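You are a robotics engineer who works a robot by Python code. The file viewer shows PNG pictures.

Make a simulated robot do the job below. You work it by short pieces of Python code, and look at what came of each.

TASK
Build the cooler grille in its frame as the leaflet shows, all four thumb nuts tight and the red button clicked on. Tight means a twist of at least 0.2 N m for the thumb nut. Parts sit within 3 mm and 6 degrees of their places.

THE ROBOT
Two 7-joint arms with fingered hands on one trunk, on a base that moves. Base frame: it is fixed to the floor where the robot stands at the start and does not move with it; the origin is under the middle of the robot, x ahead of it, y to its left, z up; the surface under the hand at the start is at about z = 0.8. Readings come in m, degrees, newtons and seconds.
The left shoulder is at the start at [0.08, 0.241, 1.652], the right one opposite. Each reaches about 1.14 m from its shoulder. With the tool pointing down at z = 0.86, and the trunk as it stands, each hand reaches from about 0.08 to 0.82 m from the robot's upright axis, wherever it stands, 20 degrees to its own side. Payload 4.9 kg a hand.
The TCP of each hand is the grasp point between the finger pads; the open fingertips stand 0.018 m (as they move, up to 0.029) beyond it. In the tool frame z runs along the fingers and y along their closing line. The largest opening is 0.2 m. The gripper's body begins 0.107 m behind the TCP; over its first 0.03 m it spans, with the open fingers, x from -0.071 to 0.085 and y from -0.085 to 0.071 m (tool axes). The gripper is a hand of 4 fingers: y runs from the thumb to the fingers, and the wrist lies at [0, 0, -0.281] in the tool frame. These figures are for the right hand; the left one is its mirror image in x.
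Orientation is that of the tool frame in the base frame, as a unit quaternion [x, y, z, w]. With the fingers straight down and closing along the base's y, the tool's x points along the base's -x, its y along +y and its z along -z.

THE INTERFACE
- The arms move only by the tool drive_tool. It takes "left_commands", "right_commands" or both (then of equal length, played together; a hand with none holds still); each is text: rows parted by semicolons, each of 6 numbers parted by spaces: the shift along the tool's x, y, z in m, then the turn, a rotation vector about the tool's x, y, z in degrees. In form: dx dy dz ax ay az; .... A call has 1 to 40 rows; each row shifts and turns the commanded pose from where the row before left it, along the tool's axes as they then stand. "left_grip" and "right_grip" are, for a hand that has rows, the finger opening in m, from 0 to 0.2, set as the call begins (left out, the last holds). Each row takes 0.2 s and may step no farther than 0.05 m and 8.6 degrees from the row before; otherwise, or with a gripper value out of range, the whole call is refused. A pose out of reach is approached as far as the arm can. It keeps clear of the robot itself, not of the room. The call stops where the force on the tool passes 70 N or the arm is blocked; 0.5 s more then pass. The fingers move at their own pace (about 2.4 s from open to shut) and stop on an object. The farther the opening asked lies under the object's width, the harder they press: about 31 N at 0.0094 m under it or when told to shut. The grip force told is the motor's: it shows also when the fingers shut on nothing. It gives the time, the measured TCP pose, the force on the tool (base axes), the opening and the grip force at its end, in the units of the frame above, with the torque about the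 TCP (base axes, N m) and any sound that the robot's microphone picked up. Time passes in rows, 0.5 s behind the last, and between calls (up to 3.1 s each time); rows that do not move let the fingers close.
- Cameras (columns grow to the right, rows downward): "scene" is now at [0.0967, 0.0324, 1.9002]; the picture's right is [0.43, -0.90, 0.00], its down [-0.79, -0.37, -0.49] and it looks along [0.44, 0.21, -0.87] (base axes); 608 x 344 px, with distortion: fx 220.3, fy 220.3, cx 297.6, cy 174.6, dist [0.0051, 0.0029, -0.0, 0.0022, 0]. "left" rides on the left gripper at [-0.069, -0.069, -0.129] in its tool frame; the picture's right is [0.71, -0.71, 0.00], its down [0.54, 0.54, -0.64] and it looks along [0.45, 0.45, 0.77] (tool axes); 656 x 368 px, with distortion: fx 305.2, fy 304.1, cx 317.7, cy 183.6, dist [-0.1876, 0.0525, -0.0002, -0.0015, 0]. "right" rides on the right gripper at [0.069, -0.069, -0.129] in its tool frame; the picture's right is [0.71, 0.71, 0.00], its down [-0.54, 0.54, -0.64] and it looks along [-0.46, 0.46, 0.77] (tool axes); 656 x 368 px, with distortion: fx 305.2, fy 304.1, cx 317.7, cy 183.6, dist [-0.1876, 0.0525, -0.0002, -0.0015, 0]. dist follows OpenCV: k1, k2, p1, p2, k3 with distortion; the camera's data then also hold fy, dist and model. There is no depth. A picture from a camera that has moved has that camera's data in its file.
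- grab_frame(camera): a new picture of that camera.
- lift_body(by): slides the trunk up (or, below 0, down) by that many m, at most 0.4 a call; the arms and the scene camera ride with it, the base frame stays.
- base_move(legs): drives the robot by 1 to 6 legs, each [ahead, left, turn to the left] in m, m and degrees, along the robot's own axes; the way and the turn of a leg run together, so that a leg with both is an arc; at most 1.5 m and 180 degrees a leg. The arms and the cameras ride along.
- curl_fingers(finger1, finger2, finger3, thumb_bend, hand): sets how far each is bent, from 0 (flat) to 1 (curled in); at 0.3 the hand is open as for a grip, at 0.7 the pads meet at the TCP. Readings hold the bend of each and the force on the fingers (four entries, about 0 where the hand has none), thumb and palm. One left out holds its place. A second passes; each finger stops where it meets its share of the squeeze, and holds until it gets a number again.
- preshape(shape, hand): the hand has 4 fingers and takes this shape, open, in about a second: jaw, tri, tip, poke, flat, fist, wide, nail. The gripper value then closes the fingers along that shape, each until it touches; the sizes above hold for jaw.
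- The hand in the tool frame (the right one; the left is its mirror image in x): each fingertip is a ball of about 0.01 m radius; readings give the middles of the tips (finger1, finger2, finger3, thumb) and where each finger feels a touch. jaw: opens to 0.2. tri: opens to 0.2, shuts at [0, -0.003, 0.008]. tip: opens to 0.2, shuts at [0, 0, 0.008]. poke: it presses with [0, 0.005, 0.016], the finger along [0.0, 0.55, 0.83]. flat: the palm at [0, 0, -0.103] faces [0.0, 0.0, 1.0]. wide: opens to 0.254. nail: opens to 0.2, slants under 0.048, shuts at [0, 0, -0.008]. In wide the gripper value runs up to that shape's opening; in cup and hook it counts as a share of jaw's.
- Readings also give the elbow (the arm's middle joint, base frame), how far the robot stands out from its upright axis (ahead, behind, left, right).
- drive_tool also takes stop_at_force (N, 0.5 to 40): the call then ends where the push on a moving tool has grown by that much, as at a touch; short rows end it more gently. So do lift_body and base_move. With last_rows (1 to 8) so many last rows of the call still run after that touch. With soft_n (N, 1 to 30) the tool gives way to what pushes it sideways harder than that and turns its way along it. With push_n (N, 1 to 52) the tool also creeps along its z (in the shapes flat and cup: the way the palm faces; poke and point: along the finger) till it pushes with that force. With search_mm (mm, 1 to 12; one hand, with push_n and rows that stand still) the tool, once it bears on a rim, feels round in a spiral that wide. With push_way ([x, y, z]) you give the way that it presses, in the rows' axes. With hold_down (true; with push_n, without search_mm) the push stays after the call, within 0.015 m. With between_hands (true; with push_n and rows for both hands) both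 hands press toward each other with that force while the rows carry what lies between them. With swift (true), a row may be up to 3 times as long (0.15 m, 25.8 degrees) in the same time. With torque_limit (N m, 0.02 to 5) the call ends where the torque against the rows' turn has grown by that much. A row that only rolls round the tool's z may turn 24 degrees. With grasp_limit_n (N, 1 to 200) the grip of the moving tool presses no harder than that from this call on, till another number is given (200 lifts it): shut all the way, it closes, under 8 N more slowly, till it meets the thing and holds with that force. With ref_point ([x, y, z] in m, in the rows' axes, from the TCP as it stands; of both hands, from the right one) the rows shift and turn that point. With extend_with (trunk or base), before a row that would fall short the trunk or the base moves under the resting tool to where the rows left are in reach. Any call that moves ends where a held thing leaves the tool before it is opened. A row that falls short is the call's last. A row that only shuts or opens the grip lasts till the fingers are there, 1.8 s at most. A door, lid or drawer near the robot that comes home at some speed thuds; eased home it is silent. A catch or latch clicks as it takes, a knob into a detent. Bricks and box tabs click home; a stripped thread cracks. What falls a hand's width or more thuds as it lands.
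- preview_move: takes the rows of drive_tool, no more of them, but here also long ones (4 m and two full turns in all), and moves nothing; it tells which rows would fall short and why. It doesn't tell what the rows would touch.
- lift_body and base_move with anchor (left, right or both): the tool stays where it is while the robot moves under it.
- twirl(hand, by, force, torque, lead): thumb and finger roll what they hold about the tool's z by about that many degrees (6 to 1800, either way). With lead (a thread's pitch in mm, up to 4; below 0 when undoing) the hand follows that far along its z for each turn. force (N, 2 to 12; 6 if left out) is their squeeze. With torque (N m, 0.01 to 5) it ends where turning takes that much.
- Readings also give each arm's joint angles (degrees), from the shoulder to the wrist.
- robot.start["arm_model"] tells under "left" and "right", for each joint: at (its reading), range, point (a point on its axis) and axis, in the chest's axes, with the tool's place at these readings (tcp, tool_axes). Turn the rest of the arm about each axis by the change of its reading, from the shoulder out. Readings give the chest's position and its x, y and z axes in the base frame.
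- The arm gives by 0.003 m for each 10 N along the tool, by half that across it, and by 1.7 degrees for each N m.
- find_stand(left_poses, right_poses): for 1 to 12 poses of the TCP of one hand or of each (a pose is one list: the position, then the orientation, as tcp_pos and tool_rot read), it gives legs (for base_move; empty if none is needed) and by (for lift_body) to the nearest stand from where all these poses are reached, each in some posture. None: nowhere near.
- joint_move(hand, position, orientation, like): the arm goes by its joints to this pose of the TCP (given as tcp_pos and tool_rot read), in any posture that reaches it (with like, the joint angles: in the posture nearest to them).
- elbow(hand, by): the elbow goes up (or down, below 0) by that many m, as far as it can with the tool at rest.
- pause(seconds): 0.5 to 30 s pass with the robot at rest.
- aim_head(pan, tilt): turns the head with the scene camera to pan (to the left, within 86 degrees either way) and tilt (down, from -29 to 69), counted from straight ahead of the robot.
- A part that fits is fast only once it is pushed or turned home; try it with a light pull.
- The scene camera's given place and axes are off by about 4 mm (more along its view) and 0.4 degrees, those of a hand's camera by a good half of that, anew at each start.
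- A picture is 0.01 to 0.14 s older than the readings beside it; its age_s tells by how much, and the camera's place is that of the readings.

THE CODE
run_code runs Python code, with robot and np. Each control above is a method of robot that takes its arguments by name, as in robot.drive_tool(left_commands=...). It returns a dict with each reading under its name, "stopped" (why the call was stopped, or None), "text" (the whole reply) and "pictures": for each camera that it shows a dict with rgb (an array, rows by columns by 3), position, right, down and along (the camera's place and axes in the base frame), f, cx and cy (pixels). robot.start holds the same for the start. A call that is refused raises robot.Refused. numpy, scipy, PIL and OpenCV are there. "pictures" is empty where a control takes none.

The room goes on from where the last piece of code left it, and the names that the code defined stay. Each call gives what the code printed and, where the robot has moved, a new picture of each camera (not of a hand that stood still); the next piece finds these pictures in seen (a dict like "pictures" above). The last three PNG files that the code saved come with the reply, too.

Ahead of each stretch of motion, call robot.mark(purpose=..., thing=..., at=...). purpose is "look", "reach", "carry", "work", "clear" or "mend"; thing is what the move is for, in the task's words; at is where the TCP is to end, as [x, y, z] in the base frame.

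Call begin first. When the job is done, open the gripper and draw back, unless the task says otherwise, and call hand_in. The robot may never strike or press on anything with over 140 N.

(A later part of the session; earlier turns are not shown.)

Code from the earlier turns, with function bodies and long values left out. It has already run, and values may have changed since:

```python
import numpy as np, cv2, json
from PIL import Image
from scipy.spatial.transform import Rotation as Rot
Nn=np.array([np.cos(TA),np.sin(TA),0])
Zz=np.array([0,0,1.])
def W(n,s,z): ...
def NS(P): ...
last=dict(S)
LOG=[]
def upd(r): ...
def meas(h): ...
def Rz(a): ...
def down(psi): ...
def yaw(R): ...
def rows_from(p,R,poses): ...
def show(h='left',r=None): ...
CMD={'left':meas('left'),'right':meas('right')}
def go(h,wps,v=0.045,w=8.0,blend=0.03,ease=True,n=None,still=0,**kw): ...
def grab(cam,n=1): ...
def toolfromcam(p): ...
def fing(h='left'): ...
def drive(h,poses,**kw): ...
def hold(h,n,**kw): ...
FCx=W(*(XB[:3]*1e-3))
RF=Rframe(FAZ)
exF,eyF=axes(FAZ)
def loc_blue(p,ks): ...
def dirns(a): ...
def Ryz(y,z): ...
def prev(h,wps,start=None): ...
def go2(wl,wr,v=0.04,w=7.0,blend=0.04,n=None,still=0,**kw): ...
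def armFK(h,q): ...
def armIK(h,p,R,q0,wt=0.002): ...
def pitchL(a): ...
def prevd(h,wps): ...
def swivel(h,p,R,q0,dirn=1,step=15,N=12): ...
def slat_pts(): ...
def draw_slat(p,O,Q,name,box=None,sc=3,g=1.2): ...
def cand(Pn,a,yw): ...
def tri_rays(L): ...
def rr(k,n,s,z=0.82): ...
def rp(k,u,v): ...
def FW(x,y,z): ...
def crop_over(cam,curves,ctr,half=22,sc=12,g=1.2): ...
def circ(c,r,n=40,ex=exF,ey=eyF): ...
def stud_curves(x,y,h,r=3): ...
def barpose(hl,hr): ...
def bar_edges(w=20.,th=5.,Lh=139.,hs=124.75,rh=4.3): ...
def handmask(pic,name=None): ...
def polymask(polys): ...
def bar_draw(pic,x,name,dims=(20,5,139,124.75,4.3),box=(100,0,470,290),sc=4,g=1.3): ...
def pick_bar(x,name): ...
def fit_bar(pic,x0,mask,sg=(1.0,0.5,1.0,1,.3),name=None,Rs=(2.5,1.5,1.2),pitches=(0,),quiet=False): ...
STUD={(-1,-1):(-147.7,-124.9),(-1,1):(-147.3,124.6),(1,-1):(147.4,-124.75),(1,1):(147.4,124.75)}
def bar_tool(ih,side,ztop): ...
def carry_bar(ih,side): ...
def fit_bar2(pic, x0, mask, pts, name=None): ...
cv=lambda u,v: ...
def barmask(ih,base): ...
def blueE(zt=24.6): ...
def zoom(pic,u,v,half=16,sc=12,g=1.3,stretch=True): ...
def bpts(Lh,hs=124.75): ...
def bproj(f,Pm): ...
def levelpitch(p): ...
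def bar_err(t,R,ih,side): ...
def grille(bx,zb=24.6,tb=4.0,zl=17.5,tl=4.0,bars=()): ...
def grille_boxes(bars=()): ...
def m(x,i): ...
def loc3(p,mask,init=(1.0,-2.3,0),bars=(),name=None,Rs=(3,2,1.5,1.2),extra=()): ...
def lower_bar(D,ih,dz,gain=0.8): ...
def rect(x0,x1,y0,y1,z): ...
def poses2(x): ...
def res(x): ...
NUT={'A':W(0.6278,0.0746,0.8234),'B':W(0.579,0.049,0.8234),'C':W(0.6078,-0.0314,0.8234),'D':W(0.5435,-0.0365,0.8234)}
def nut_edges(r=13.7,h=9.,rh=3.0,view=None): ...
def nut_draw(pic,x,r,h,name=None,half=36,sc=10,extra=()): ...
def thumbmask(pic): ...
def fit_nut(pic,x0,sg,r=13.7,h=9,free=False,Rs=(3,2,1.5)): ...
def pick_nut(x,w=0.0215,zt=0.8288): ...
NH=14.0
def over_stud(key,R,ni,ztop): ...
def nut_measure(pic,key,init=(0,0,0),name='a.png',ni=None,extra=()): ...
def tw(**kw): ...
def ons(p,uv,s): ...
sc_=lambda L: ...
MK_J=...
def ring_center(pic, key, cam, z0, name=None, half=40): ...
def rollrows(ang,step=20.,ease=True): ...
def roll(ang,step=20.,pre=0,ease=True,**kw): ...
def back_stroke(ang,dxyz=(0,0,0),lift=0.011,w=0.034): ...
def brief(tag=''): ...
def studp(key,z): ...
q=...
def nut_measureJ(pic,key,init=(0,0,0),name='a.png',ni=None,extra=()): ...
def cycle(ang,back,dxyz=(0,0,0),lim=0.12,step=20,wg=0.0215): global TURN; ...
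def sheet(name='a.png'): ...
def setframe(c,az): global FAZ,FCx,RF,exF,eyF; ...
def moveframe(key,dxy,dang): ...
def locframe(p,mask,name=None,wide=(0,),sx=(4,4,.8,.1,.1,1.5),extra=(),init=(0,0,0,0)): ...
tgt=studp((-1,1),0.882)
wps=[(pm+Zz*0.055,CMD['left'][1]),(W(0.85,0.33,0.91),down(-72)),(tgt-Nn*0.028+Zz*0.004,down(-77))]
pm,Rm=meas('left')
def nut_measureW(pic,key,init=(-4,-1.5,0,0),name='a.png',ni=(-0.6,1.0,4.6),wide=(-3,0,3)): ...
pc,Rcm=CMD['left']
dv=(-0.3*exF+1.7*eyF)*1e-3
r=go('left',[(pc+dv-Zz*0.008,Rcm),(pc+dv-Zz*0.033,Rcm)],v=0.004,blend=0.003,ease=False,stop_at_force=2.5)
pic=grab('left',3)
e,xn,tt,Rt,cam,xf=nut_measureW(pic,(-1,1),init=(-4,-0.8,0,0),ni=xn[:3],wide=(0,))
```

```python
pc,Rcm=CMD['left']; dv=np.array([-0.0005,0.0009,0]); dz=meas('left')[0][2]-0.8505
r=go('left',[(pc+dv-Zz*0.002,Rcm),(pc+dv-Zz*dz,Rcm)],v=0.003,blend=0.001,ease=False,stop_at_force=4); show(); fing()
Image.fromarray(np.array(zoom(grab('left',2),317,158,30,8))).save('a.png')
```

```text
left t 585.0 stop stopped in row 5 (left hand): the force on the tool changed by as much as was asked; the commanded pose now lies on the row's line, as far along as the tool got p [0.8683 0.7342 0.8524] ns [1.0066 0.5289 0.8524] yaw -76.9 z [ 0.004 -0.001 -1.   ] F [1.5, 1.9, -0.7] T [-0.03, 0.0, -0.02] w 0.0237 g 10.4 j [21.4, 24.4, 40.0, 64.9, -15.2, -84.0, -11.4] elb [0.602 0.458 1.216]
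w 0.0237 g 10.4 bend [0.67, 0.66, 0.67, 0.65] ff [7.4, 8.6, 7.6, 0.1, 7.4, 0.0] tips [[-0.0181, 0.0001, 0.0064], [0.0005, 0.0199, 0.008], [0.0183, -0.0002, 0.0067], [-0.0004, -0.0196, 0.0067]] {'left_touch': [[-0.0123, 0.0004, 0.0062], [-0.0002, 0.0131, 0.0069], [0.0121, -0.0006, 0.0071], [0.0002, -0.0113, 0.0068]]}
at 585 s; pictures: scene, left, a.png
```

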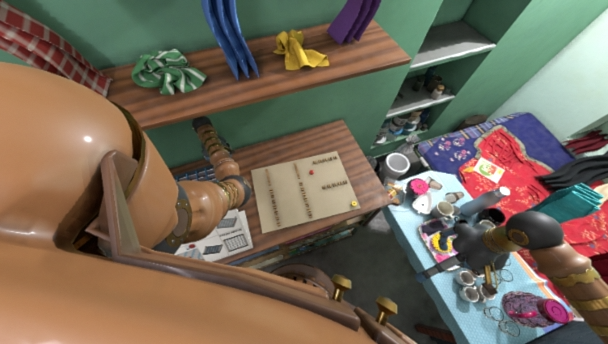

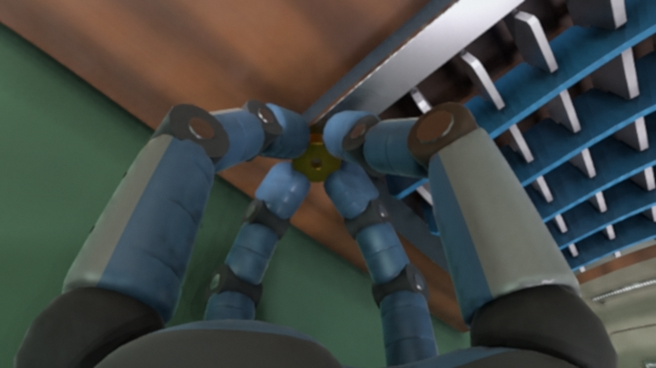

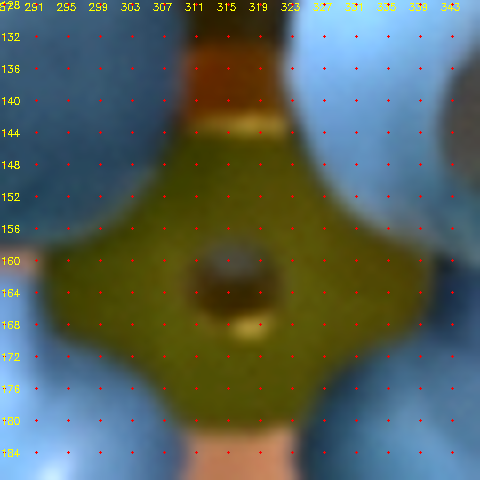

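```python
robot.mark(purpose='work',thing='thumb nut 3',at=[0.8683,0.7345,0.851])
pc,Rcm=CMD['left']
r=go('left',[(pc+np.array([0.0002,0.0005,-0.0014]),Rcm)],v=0.002,ease=False,grasp_limit_n=12); brief('seat')
TURN=0; ims=[]
r=roll(154,step=15,torque_limit=0.12); TURN+=r['done']; brief('turned %.0f'%r['done']); show(); fing()
```

```text
seat t 585.7 p [0.8684 0.7344 0.8523] yaw -77 F [0.5, -0.6, 2.5] Tz -0.02 ff [6.1, 6.1, 5.8, 0.0, 5.9, 0.0] elb [0.6  0.46 1.22] j7 -11.4  
turned 154 t 588.5 p [0.8695 0.7332 0.8517] yaw 129 F [2.1, -0.3, 2.5] Tz 0.02 ff [6.3, 7.2, 7.0, 0.0, 7.3, 0.0] elb [0.6  0.51 1.21] j7 -157.5  
left t 588.5 stop None p [0.8695 0.7332 0.8517] ns [1.0076 0.5276 0.8517] yaw 128.8 z [-0.001 -0.002 -1.   ] F [2.1, -0.3, 2.5] T [-0.02, -0.04, 0.02] w 0.0239 g 9.2 j [39.1, 21.3, 11.1, 64.4, -3.8, -85.2, -157.5] elb [0.597 0.506 1.209]
w 0.0239 g 9.2 bend [0.67, 0.67, 0.67, 0.65] ff [6.3, 7.2, 7.0, 0.0, 7.3, 0.0] tips [[-0.0188, 0.0002, 0.0058], [0.0002, 0.0192, 0.0072], [0.0186, -0.0012, 0.0073], [-0.0004, -0.0196, 0.0067]] {'left_touch': [[-0.012, 0.0001, 0.0057], [0.0003, 0.0122, 0.0069], [0.0114, -0.001, 0.0075], [-0.0002, -0.012, 0.0073]]}
at 589 s; pictures: scene, left
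```

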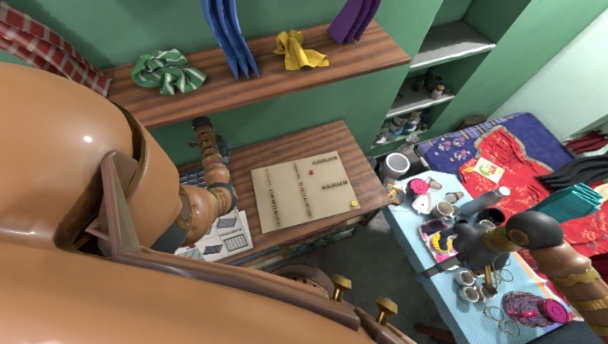

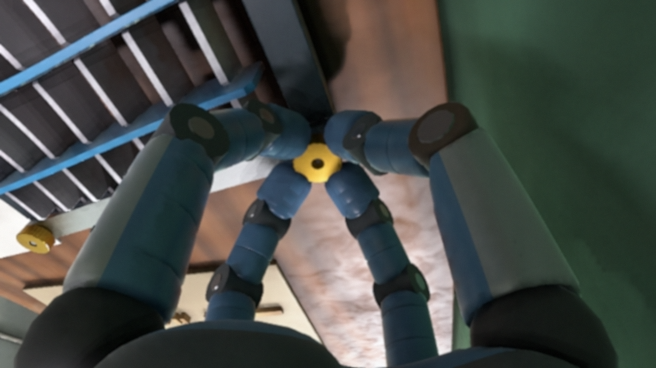

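```python
def back_stroke(ang,dxyz=(0,0,0),lift=0.011,w=0.034):
    p,R=CMD['left']; rz=lambda a:R@Rot.from_rotvec([0,0,-a],degrees=True).as_matrix(); d=np.array(dxyz,float); up=Zz*lift-Nn*0.002
    e=min(8.,ang/4); mid=ang-2*e-2*min(3,e); a0=min(3,e)
    poses=[(p,R),(p+up*0.6,rz(a0)),(p+up,rz(a0+e))]
    rows=rows_from(p,R,poses); n=int(np.ceil(mid/23.9)); rows+=['0 0 0 0 0 %.3f'%(-mid/n)]*n if n else []
    st=(p+up,rz(a0+e+mid)); end=[(p+d+up*0.7,rz(ang-a0)),(p+d+up*0.2,rz(ang)),(p+d,rz(ang))]; rows+=rows_from(*st,end)
    r=upd(robot.drive_tool(left_commands=';'.join(rows),left_grip=w)); assert not r['stopped'],r['stopped']
    CMD['left']=end[-1]; return r
r=cycle(181,181,(0.0003,-0.0002,-0.0008)); fing(); sheet()
```

```text
open t 592.9 p [0.8697 0.7335 0.8498] yaw -50 F [0.6, 0.3, 0.8] Tz 0.0 ff [0.1, 0.0, 0.0, 0.0, 0.0, 0.1] elb [0.61 0.45 1.22] j7 14.9  
turned 181 total 335 t 596.0 p [0.8695 0.7331 0.8493] yaw 129 F [2.5, -0.1, 1.1] Tz 0.01 ff [1.2, 2.0, 2.4, 0.0, 2.4, 0.1] elb [0.6  0.51 1.21] j7 -156.9  
w 0.0214 g 0.1 bend [0.65, 0.66, 0.66, 0.66] ff [1.2, 2.0, 2.4, 0.0, 2.4, 0.1] tips [[-0.021, -0.0008, 0.0085], [-0.0011, 0.0207, 0.0077], [0.0213, 0.0006, 0.0083], [0.0002, -0.021, 0.0078]] {'left_touch': [[-0.0123, -0.0015, 0.0091], [-0.0022, 0.0117, 0.0086], [0.0127, 0.0027, 0.0081], [0.0016, -0.0129, 0.0083]]}
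at 596 s; pictures: scene, a.png
```

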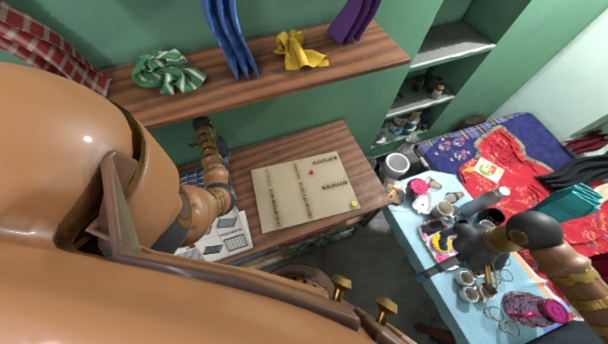

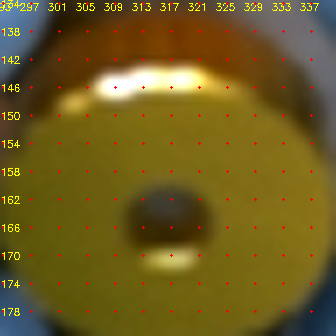

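```python
for k in range(5):
    r=cycle(181,181,(0.0003,0,0.0003) if k==0 else (0,0,0),wg=0.0203)
    if r['stopped']: break
fing(); sheet()
```

```text
open t 599.2 p [0.8695 0.7334 0.8498] yaw -50 F [0.6, 0.1, 1.0] Tz -0.02 ff [0.0, 0.0, 0.0, 0.0, 0.0, 0.1] elb [0.61 0.46 1.22] j7 15.6  
turned 181 total 516 t 603.1 p [0.8687 0.7335 0.8488] yaw 129 F [0.8, 1.9, -3.2] Tz -0.02 ff [8.2, 8.2, 8.6, 0.0, 7.9, 0.1] elb [0.6  0.51 1.21] j7 -156.8  
open t 607.5 p [0.8698 0.7331 0.85  ] yaw -50 F [0.6, -0.6, 0.5] Tz 0.03 ff [0.0, 0.0, 0.0, 0.0, 0.1, 0.0] elb [0.61 0.46 1.22] j7 15.7  
turned 181 total 697 t 610.7 p [0.8698 0.7348 0.8484] yaw 129 F [-0.6, 1.3, 0.0] Tz 0.0 ff [9.6, 8.7, 9.4, 0.0, 8.6, 0.1] elb [0.6  0.51 1.21] j7 -156.7  
open t 614.3 p [0.8686 0.7328 0.8512] yaw -50 F [0.4, -0.3, -0.5] Tz 0.04 ff [0.0, 0.0, 0.1, 0.0, 0.1, 0.0] elb [0.61 0.46 1.22] j7 15.4  
turned 181 total 878 t 618.2 p [0.8698 0.7336 0.8504] yaw 129 F [1.9, 1.0, -1.6] Tz 0.04 ff [8.2, 8.7, 8.0, 0.1, 8.4, 0.0] elb [0.6  0.51 1.21] j7 -156.1  
open t 622.5 p [0.8699 0.7334 0.8507] yaw -50 F [0.3, 0.4, 0.2] Tz -0.03 ff [0.0, 0.0, 0.0, 0.1, 0.0, 0.0] elb [0.6  0.46 1.22] j7 16.2  
turned 181 total 1059 t 625.8 p [0.8702 0.7335 0.8499] yaw 128 F [0.6, 1.5, 0.3] Tz 0.03 ff [8.0, 6.4, 7.7, 0.1, 6.7, 0.0] elb [0.6  0.51 1.21] j7 -156.9  
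open t 629.4 p [0.8695 0.7333 0.8507] yaw -50 F [0.2, 0.0, 0.4] Tz -0.01 ff [0.0, 0.1, 0.0, 0.0, 0.0, 0.0] elb [0.6  0.46 1.22] j7 16.0  
turned 156 total 1215 t 632.9 p [0.8689 0.7316 0.8495] yaw 153 F [-0.2, -1.5, 0.3] Tz 0.21 ff [11.4, 8.5, 9.3, 0.0, 8.3, 0.0] elb [0.6  0.5  1.21] j7 -133.3 stopped in row 11 (left hand): the torque grew by the amount asked; the commanded pose is  
w 0.0265 g 12.4 bend [0.67, 0.68, 0.67, 0.64] ff [11.4, 8.5, 9.3, 0.0, 8.3, 0.0] tips [[-0.019, 0.0, 0.0071], [-0.0008, 0.018, 0.0065], [0.0194, 0.0001, 0.0068], [-0.0002, -0.0204, 0.0057]] {'left_touch': [[-0.0125, -0.001, 0.0073], [-0.0006, 0.0107, 0.0059], [0.0123, 0.0007, 0.0066], [0.0013, -0.014, 0.0062]]}
at 633 s; pictures: scene, left, a.png
```

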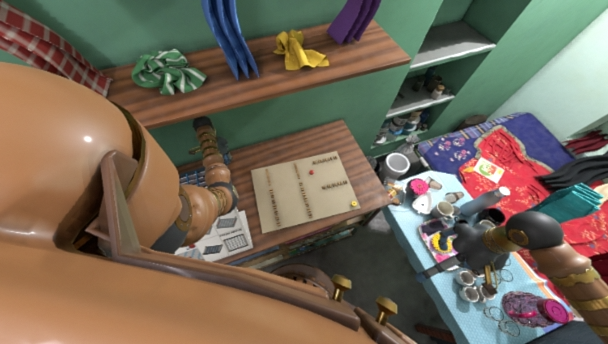

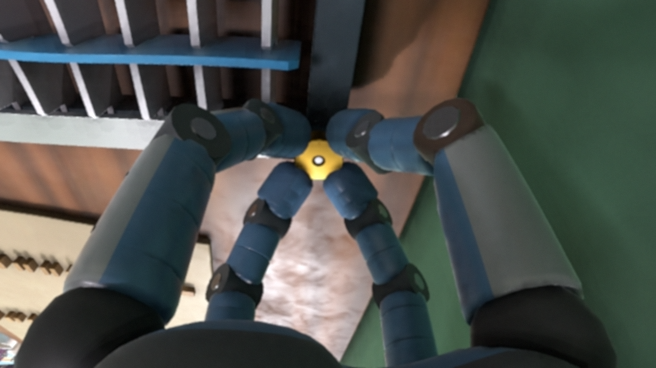

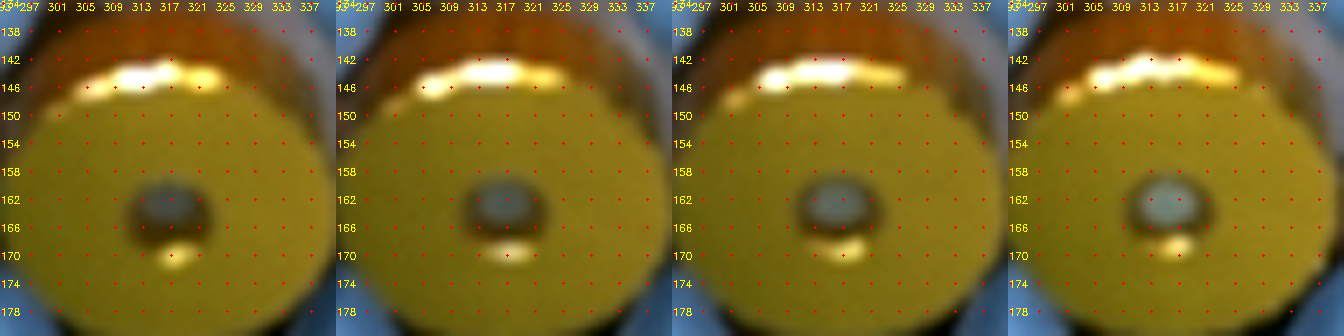

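```python
r=hold('left',3,left_grip=0.017,grasp_limit_n=24); brief('grip')
T0=last['left_torque'][2]
r=roll(18,step=2,ease=False,torque_limit=max(0.05,0.34-T0)); brief('tight %.0f'%r['done']); fing()
print(last['left_torque'],last['left_ft_force'],LOG[-1].get('heard'))
```

```text
grip t 633.6 p [0.8691 0.7318 0.8492] yaw 154 F [0.6, -2.1, -0.5] Tz 0.26 ff [20.3, 17.8, 19.8, 0.0, 18.3, 0.0] elb [0.6  0.51 1.21] j7 -133.1  
tight 5 t 634.9 p [0.8687 0.7316 0.8492] yaw 149 F [1.0, -1.0, 0.8] Tz 0.28 ff [21.2, 18.7, 21.1, 0.0, 21.0, 0.0] elb [0.6  0.51 1.21] j7 -137.4 stopped in row 4 (left hand): the torque grew by the amount asked; the commanded pose is n 
w 0.026 g 23.7 bend [0.67, 0.68, 0.67, 0.65] ff [21.2, 18.7, 21.1, 0.0, 21.0, 0.0] tips [[-0.0195, 0.0003, 0.0062], [0.0007, 0.0165, 0.0064], [0.0183, -0.0011, 0.0065], [0.0, -0.0195, 0.0058]] {'left_touch': [[-0.0122, -0.0013, 0.006], [-0.0002, 0.0116, 0.0067], [0.0118, 0.0001, 0.0058], [0.0003, -0.0144, 0.0065]]}
[0.01, -0.03, 0.28] [1.0, -1.0, 0.8] None
at 635 s; pictures: scene, left
```

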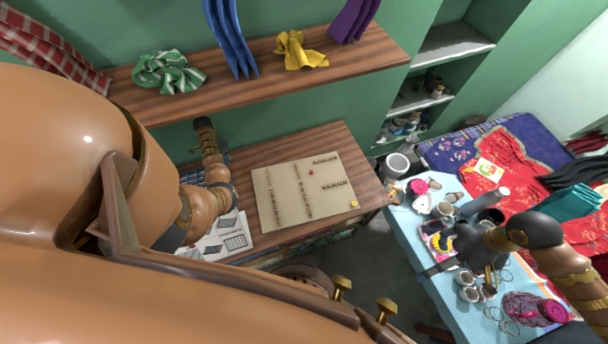

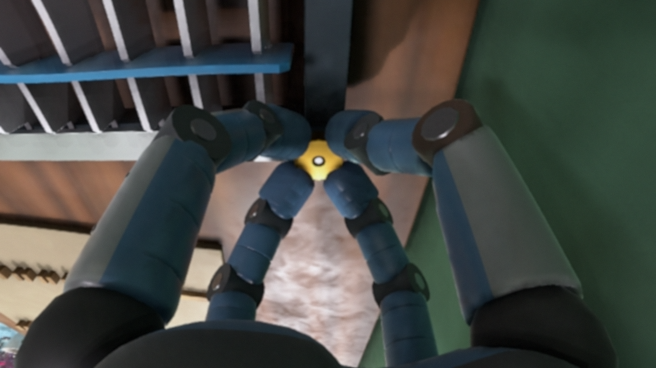

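```python
r=roll(10,step=2,ease=False,torque_limit=0.13); brief('tight %.0f'%r['done']); fing()
print(last['left_torque'],last['left_ft_force'],LOG[-1].get('heard'))
```

```text
tight 9 t 636.9 p [0.8685 0.7317 0.8493] yaw 140 F [0.4, -0.3, -0.1] Tz 0.37 ff [21.9, 18.6, 21.4, 0.0, 22.6, 0.1] elb [0.6  0.51 1.21] j7 -145.8 stopped in row 5 (left hand): the torque grew by the amount asked; the commanded pose is n 
w 0.0259 g 24.2 bend [0.67, 0.68, 0.67, 0.65] ff [21.9, 18.6, 21.4, 0.0, 22.6, 0.1] tips [[-0.0196, -0.0002, 0.0064], [0.0007, 0.0165, 0.0064], [0.0183, -0.0011, 0.0065], [0.0, -0.0195, 0.0058]] {'left_touch': [[-0.0122, -0.0015, 0.0064], [0.0005, 0.011, 0.0062], [0.0119, -0.0001, 0.0061], [0.001, -0.0142, 0.006]]}
[-0.04, -0.02, 0.37] [0.4, -0.3, -0.1] None
at 637 s; pictures: scene, left
```

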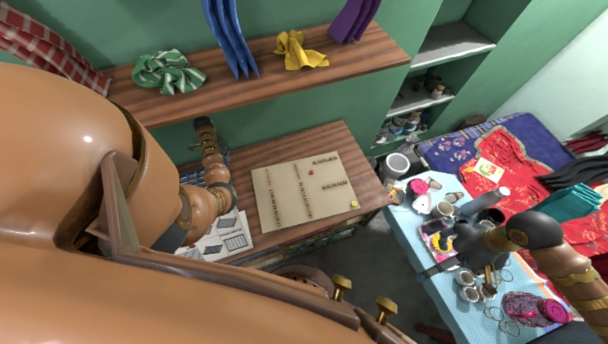

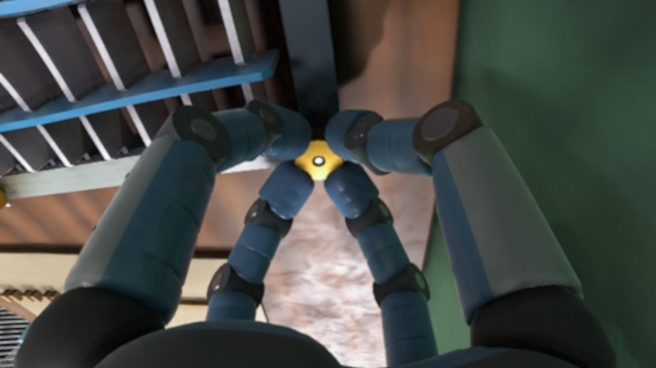

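```python
robot.mark(purpose='clear',thing='thumb nut 3',at=(meas('left')[0]+Zz*0.016).round(4).tolist())
pc,Rcm=CMD['left']; Rb=Rz(1.5)@Rcm
r=drive('left',[(pc,Rb),(pc+Zz*0.001,Rb),(pc+Zz*0.006,Rb),(pc+Zz*0.017,Rb)],left_grip=0.031,grasp_limit_n=200); brief('up')
assert not r['stopped'] and max(last['left_finger forces'])<1.5
pm,Rm=meas('left'); CMD['left']=(pm,Rm)
# nut C was found about 3 mm from its map place; D is seen in the same picture
hov=NUT['D']+np.array([0.004,0.002,0]); hov[2]=0.86
robot.mark(purpose='reach',thing='thumb nut 4',at=[round(hov[0],4),round(hov[1],4),0.829])
wps=[(pm+Zz*0.035-Nn*0.015,down(-212)),(W(0.80,0.30,0.91),down(-140)),(W(0.60,0.04,0.895),down(-80)),(hov,down(-70))]
print(prevd('left',wps))
r=go('left',wps,blend=0.05,w=8.3,left_grip=0.038); show()
pic=grab('left',3)
t_,R_=toolfromcam(pic); x0=(NUT['D']+np.array([0.003,0.002,0])-t_)@R_*1e3; print(x0)
XN=fit_nut(pic,x0,(3,3,0.7),r=13.05,h=9); XN=fit_nut(pic,XN[:3]*[1,1,0]+[0,0,x0[2]],(3,3,0.7),r=13.05,h=9)
_=nut_draw(pic,XN,13.05,9,'a.png')
```

```text
up t 638.1 p [0.8689 0.7324 0.8656] yaw 141 F [0.0, -0.5, 0.5] Tz 0.0 ff [0.1, 0.0, 0.0, 0.0, 0.0, 0.1] elb [0.6  0.51 1.21] j7 -145.0  
(22, 'every row is in reach')
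left t 642.9 stop None p [0.542  0.083  0.8604] ns [ 0.5471 -0.0363  0.8604] yaw -70.0 z [ 0.001 -0.006 -1.   ] F [-0.2, 0.2, -0.5] T [-0.01, 0.03, -0.04] w 0.0387 g 0.0 j [-18.1, 16.0, -15.5, 73.4, 4.3, -88.6, 85.7] elb [0.461 0.371 1.195]
[ 0.65941367 -0.37832255 38.05312164]
nut [-1.43 -0.52 38.07 13.05  9.  ] [0.22 0.24 0.51 0.01 0.01] [(52, 0.29)]
nut [-1.51 -0.59 37.94 13.05  9.  ] [0.22 0.24 0.5  0.01 0.01] [(46, 0.25)]
at 643 s; pictures: scene, left, a.png
```

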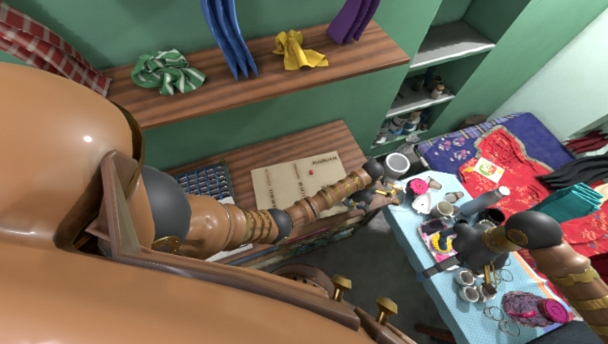

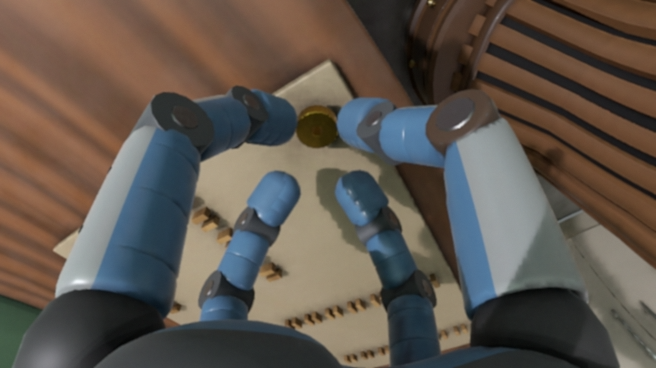

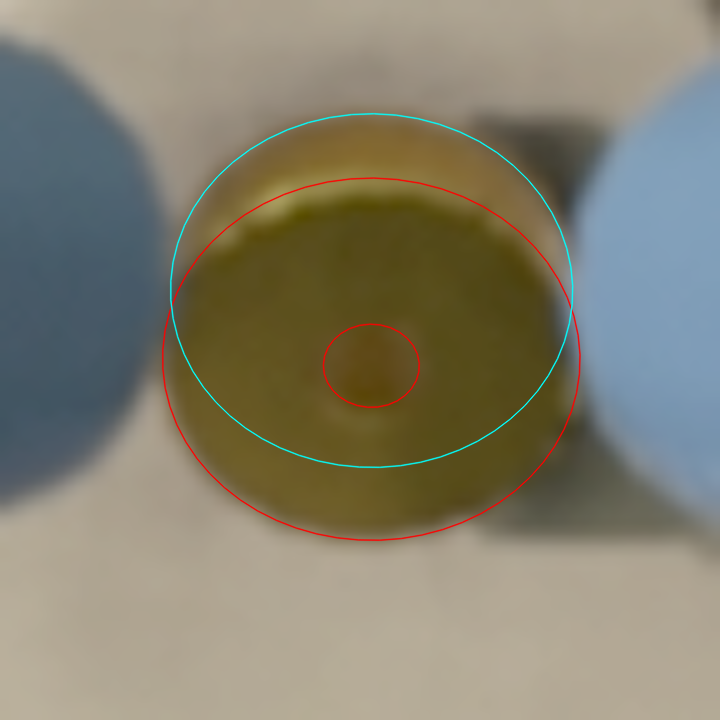

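```python
pick_nut(XN+np.array([-0.6,-0.2,0,0,0]),w=0.0207); brief('grip')
tgt=studp((1,1),0.882)
q=np.array([19.9,23.6,40.3,70.3,-14.7,-88.6,-11.5])
for P,Rr in [(W(0.97,0.65,0.90),down(-40)),(tgt,down(-14)),(studp((1,1),0.85),down(-14)),(studp((1,1),0.85),down(-194))]:
    if yaw(Rr)>100: q[6]-=170
    q,e,J=armIK('left',P,Rr,q); print(NS(P).round(3),q.round(0),round(e,2),'elbow',NS(J[3]).round(3),'wrist',NS(J[5]).round(3),'sh',NS(J[1]).round(3),round(np.linalg.norm(J[5]-J[1]),3))
pm,Rm=meas('left'); CMD['left']=(pm,CMD['left'][1])
wps=[(pm+Zz*0.055,CMD['left'][1]),(W(0.83,0.33,0.915),down(-50)),(W(0.95,0.70,0.905),down(-22)),(tgt-Nn*0.022+Zz*0.004,down(-14))]
print(prevd('left',wps)); print(prevd('left',wps+[(studp((1,1),0.849),down(-14))]))
```

```text
left t 645.1 stop None p [0.5426 0.0821 0.8311] ns [ 0.5475 -0.0373  0.8311] yaw -70.0 z [ 0.  0. -1.] F [0.5, 0.9, -0.3] T [-0.03, 0.01, 0.01] w 0.0387 g 0.0 j [-18.5, 16.8, -15.4, 68.3, 4.4, -84.2, 85.7] elb [0.462 0.368 1.192]
Traceback (most recent call last):
  File "code199", line 1, in <module>
    pick_nut(XN+np.array([-0.6,-0.2,0,0,0]),w=0.0207); brief('grip')
    ~~~~~~~~^^^^^^^^^^^^^^^^^^^^^^^^^^^^^^^^^^^^^^^^^
  File "code140", line 5, in pick_nut
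    assert meas('left')[0][2]<zt+0.002
           ^^^^^^^^^^^^^^^^^^^^^^^^^^^
AssertionError
at 645 s; pictures: scene, left
```

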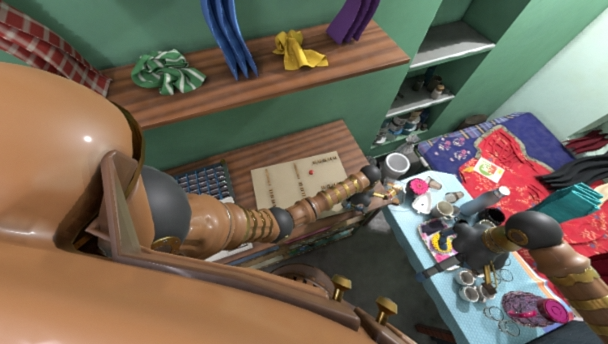

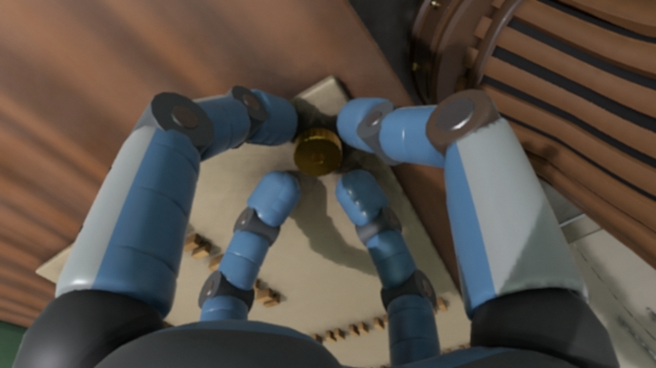

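```python
pic=grab('left',3)
xg=fit_nut(pic,np.array([-1.5,-0.5,7.]),(1,1,2.5),r=13.05,h=9)
_=nut_draw(pic,xg,13.05,9,'a.png')
pc,Rcm=CMD['left']
r=go('left',[(pc-Zz*0.0018,Rcm)],v=0.002,ease=False,stop_at_force=3); brief('down')
r=hold('left',3,left_grip=0.0207); brief('grip'); fing()
tgt=studp((1,1),0.882)
q=np.array([19.9,23.6,40.3,70.3,-14.7,-88.6,-11.5])
for P,Rr in [(W(0.97,0.65,0.90),down(-40)),(tgt,down(-14)),(studp((1,1),0.85),down(-14)),(studp((1,1),0.85),down(-194))]:
    if yaw(Rr)>100: q[6]-=170
    q,e,J=armIK('left',P,Rr,q); print(NS(P).round(3),q.round(0),round(e,2),'elbow',NS(J[3]).round(3),'wrist',NS(J[5]).round(3),'sh',NS(J[1]).round(3),round(np.linalg.norm(J[5]-J[1]),3))
pm,Rm=meas('left'); CMD['left']=(pm,CMD['left'][1])
wps=[(pm+Zz*0.055,CMD['left'][1]),(W(0.83,0.33,0.915),down(-50)),(W(0.95,0.70,0.905),down(-22)),(tgt-Nn*0.022+Zz*0.004,down(-14))]
print(prevd('left',wps)); print(prevd('left',wps+[(studp((1,1),0.849),down(-14))]))
```

```text
nut [-2.43 -2.33  6.06 13.05  9.  ] [0.23 0.24 0.44 0.01 0.01] [(61, 0.34)]
down t 645.6 p [0.5442 0.0833 0.8285] yaw -70 F [-0.6, 0.3, 1.0] Tz -0.03 ff [0.0, 0.1, 0.0, 0.0, 0.0, 0.0] elb [0.46 0.37 1.19] j7 85.7  
grip t 647.1 p [0.542  0.0844 0.8286] yaw -70 F [0.2, 0.6, 0.3] Tz 0.0 ff [7.6, 7.6, 8.0, 0.0, 7.1, 0.0] elb [0.46 0.37 1.19] j7 85.7  
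w 0.0241 g 10.6 bend [0.67, 0.66, 0.66, 0.65] ff [7.6, 7.6, 8.0, 0.0, 7.1, 0.0] tips [[-0.0186, 0.0001, 0.0073], [0.0004, 0.0199, 0.0066], [0.0199, -0.0004, 0.0071], [0.0005, -0.0186, 0.0066]] {'left_touch': [[-0.0114, 0.0007, 0.0067], [0.0016, 0.0127, 0.0072], [0.0139, -0.0013, 0.0069], [-0.0004, -0.013, 0.0065]]}
[0.97 0.65 0.9 ] [ 25.  24.  50.  75. -18. -91.  11.] 0.0 elbow [0.595 0.475 1.213] wrist [0.97  0.65  1.181] sh [0.393 0.516 1.611] 0.733
[1.004 0.823 0.882] [ 51.  39.  49.  48. -29. -78.  23.] 0.0 elbow [0.691 0.578 1.282] wrist [1.004 0.823 1.163] sh [0.393 0.516 1.611] 0.818
[1.004 0.823 0.85 ] [ 54.  40.  48.  40. -30. -72.  24.] 0.0 elbow [0.695 0.596 1.289] wrist [1.004 0.823 1.131] sh [0.393 0.516 1.611] 0.836
[1.004 0.823 0.85 ] [  55.   40.   47.   40.  -29.  -73. -155.] 0.0 elbow [0.693 0.598 1.288] wrist [1.004 0.823 1.131] sh [0.393 0.516 1.611] 0.836
(25, 'every row is in reach')
(26, 'every row is in reach')
at 647 s; pictures: scene, left, a.png
```

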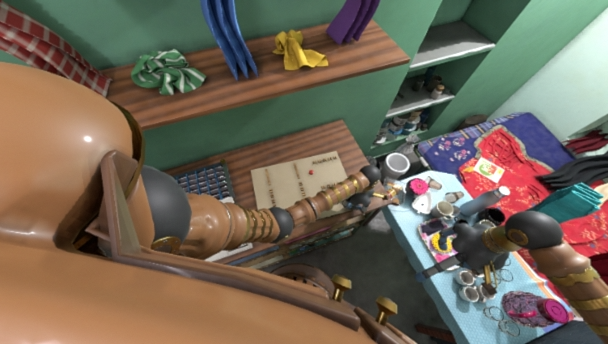

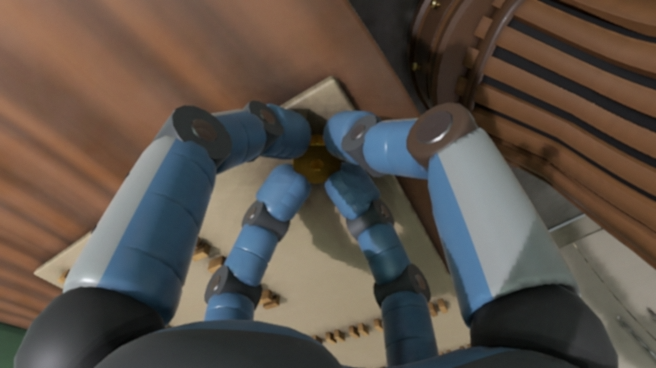

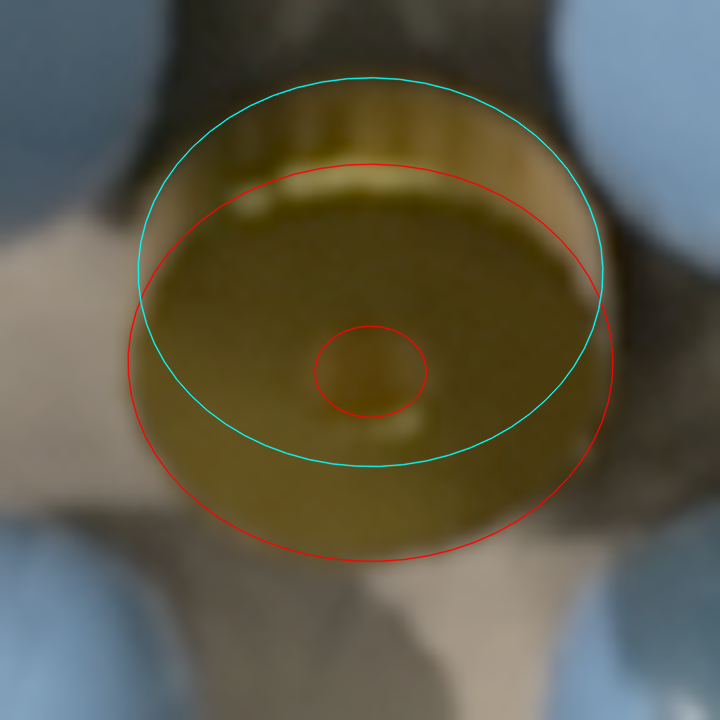

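```python
robot.mark(purpose='carry',thing='thumb nut 4',at=tgt.round(4).tolist())
r=go('left',wps,blend=0.05); show(); fing()
assert not r['stopped']
pm,Rm=meas('left'); pc,Rcm=CMD['left']
r=go('left',[(pc+tgt-pm+Nn*0.001,Rcm)],v=0.005,ease=False,stop_at_force=4); show()
pic=grab('left',3)
e,xn,tt,Rt,cam,xf=nut_measureW(pic,(1,1),ni=(-0.8,0.5,4.4))
```

```text
left t 653.3 stop None p [0.7785 1.0162 0.8854] ns [0.98   0.8236 0.8854] yaw -13.7 z [-0.    -0.004 -1.   ] F [-0.2, -0.3, -0.3] T [0.0, 0.0, 0.0] w 0.0241 g 10.8 j [55.1, 30.8, 33.2, 58.0, -16.1, -84.8, 26.3] elb [0.649 0.59  1.246]
w 0.0241 g 10.8 bend [0.67, 0.66, 0.67, 0.65] ff [8.7, 8.5, 8.1, 0.0, 8.2, 0.0] tips [[-0.0186, 0.0001, 0.0073], [-0.0003, 0.0202, 0.0074], [0.0194, -0.0001, 0.0066], [0.0006, -0.0179, 0.0064]] {'left_touch': [[-0.0121, 0.0004, 0.0068], [0.0007, 0.0128, 0.0069], [0.0129, -0.0015, 0.0068], [-0.0006, -0.0114, 0.0072]]}
left t 654.9 stop None p [0.805  1.0203 0.8806] ns [1.0068 0.8219 0.8806] yaw -13.7 z [-0.002 -0.004 -1.   ] F [0.7, -0.1, -0.8] T [-0.02, -0.01, 0.02] w 0.0236 g 11.1 j [56.6, 34.7, 32.4, 50.7, -17.8, -81.6, 27.7] elb [0.67  0.597 1.264]
frame [-4.89 -1.39  0.83  0.05 -0.03 -0.35] [(184, 0.25)] 74.7
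frame [-5.59 -1.53  0.1   0.09  0.05 -0.35] [(175, 0.22)] 72.0
frame [-4.45 -1.37  1.51  0.06 -0.13 -0.39] [(193, 0.31)] 71.9
frame [-4.47 -1.34  1.51  0.05 -0.13 -0.37] [(193, 0.32)] 71.8
nut [-0.37  1.31  4.27 13.05  9.  ] [0.26 0.29 0.44 0.01 0.01] [(23, 0.37)]
nut - stud (x left, y back, gap) [ 2.49 -0.03 17.26] tilt [-0.27 -0.31]
at 655 s; pictures: scene, left, b.png, a.png
```

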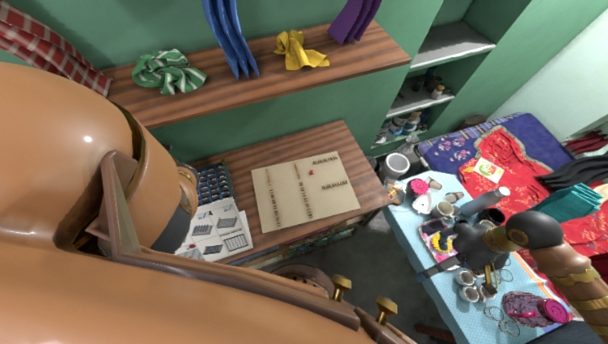

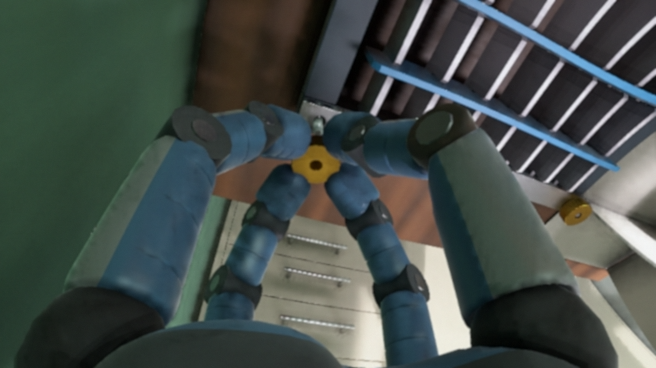

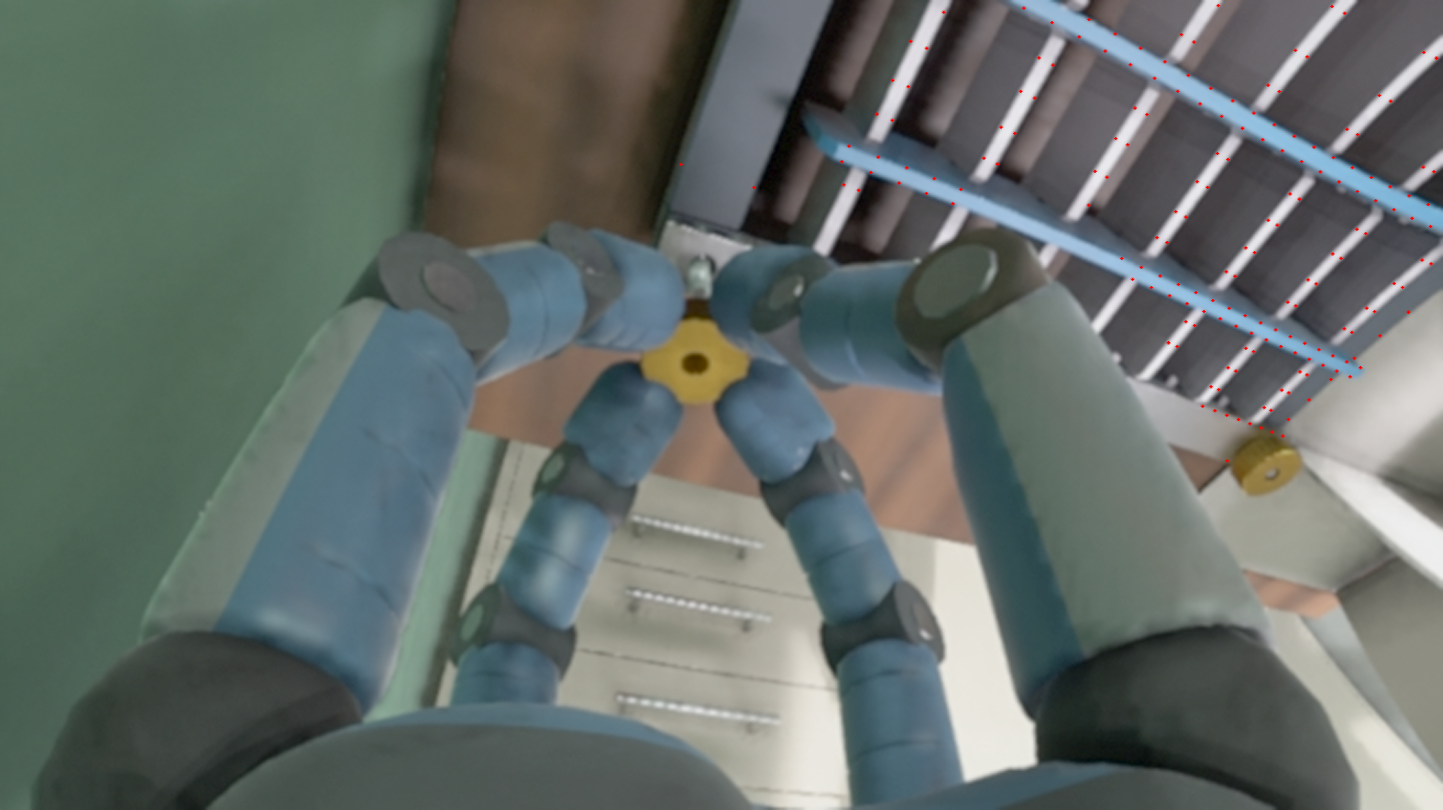

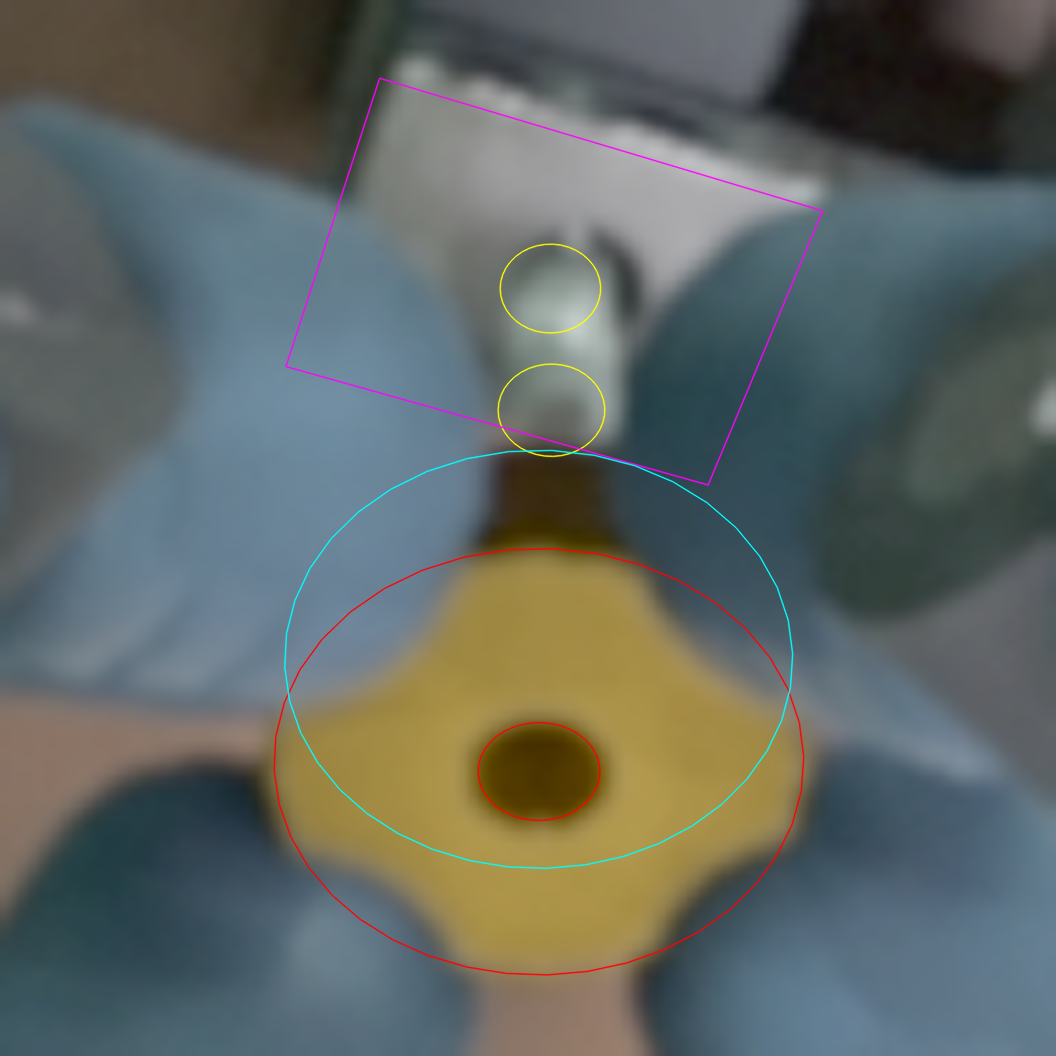

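```python
pc,Rcm=CMD['left']; dv=(-2.3*exF-0.5*eyF)*1e-3
robot.mark(purpose='carry',thing='thumb nut 4',at=(meas('left')[0]+dv-Zz*0.029).round(4).tolist())
r=go('left',[(pc+dv-Zz*0.008,Rcm),(pc+dv-Zz*0.031,Rcm)],v=0.0035,blend=0.003,ease=False,stop_at_force=3.5); show(); fing()
pic=grab('left',3)
e,xn,tt,Rt,cam,xf=nut_measureW(pic,(1,1),init=(-4.9,-1.4,0.5,-0.3),ni=xn[:3],wide=(0,))
```

```text
left t 657.5 stop stopped in row 9 (left hand): the force on the tool changed by as much as was asked; the commanded pose now lies on the row's line, as far along as the tool got p [0.804  1.019  0.8533] ns [1.0055 0.8208 0.8533] yaw -13.7 z [-0.002 -0.004 -1.   ] F [-2.5, 0.0, 0.3] T [-0.03, -0.03, 0.03] w 0.0236 g 10.5 j [58.2, 35.9, 32.1, 44.3, -18.5, -76.6, 28.4] elb [0.675 0.608 1.269]
w 0.0236 g 10.5 bend [0.67, 0.66, 0.66, 0.65] ff [8.3, 7.7, 7.7, 0.1, 7.4, 0.0] tips [[-0.0186, 0.0001, 0.0073], [0.0002, 0.02, 0.0076], [0.0194, -0.0001, 0.0066], [0.0006, -0.0179, 0.0064]] {'left_touch': [[-0.0122, 0.0014, 0.0077], [0.0017, 0.0127, 0.0072], [0.013, -0.0002, 0.0075], [-0.0011, -0.0104, 0.0069]]}
frame [-5.36  0.42  0.98 -0.02 -0.06 -0.3 ] [(161, 0.29)] 60.9
frame [-4.05 -0.43  2.71  0.15 -0.32 -0.52] [(144, 0.29)] 54.3
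frame [-4.11 -3.19  2.22  0.03 -0.29 -0.16] [(140, 0.32)] 49.6
nut [-0.2   0.85  3.88 13.05  9.  ] [0.26 0.27 0.44 0.01 0.01] [(21, 0.19)]
nut - stud (x left, y back, gap) [  0.96  -0.86 -10.53] tilt [-0.2  -0.31]
at 657 s; pictures: scene, left, b.png, a.png
```

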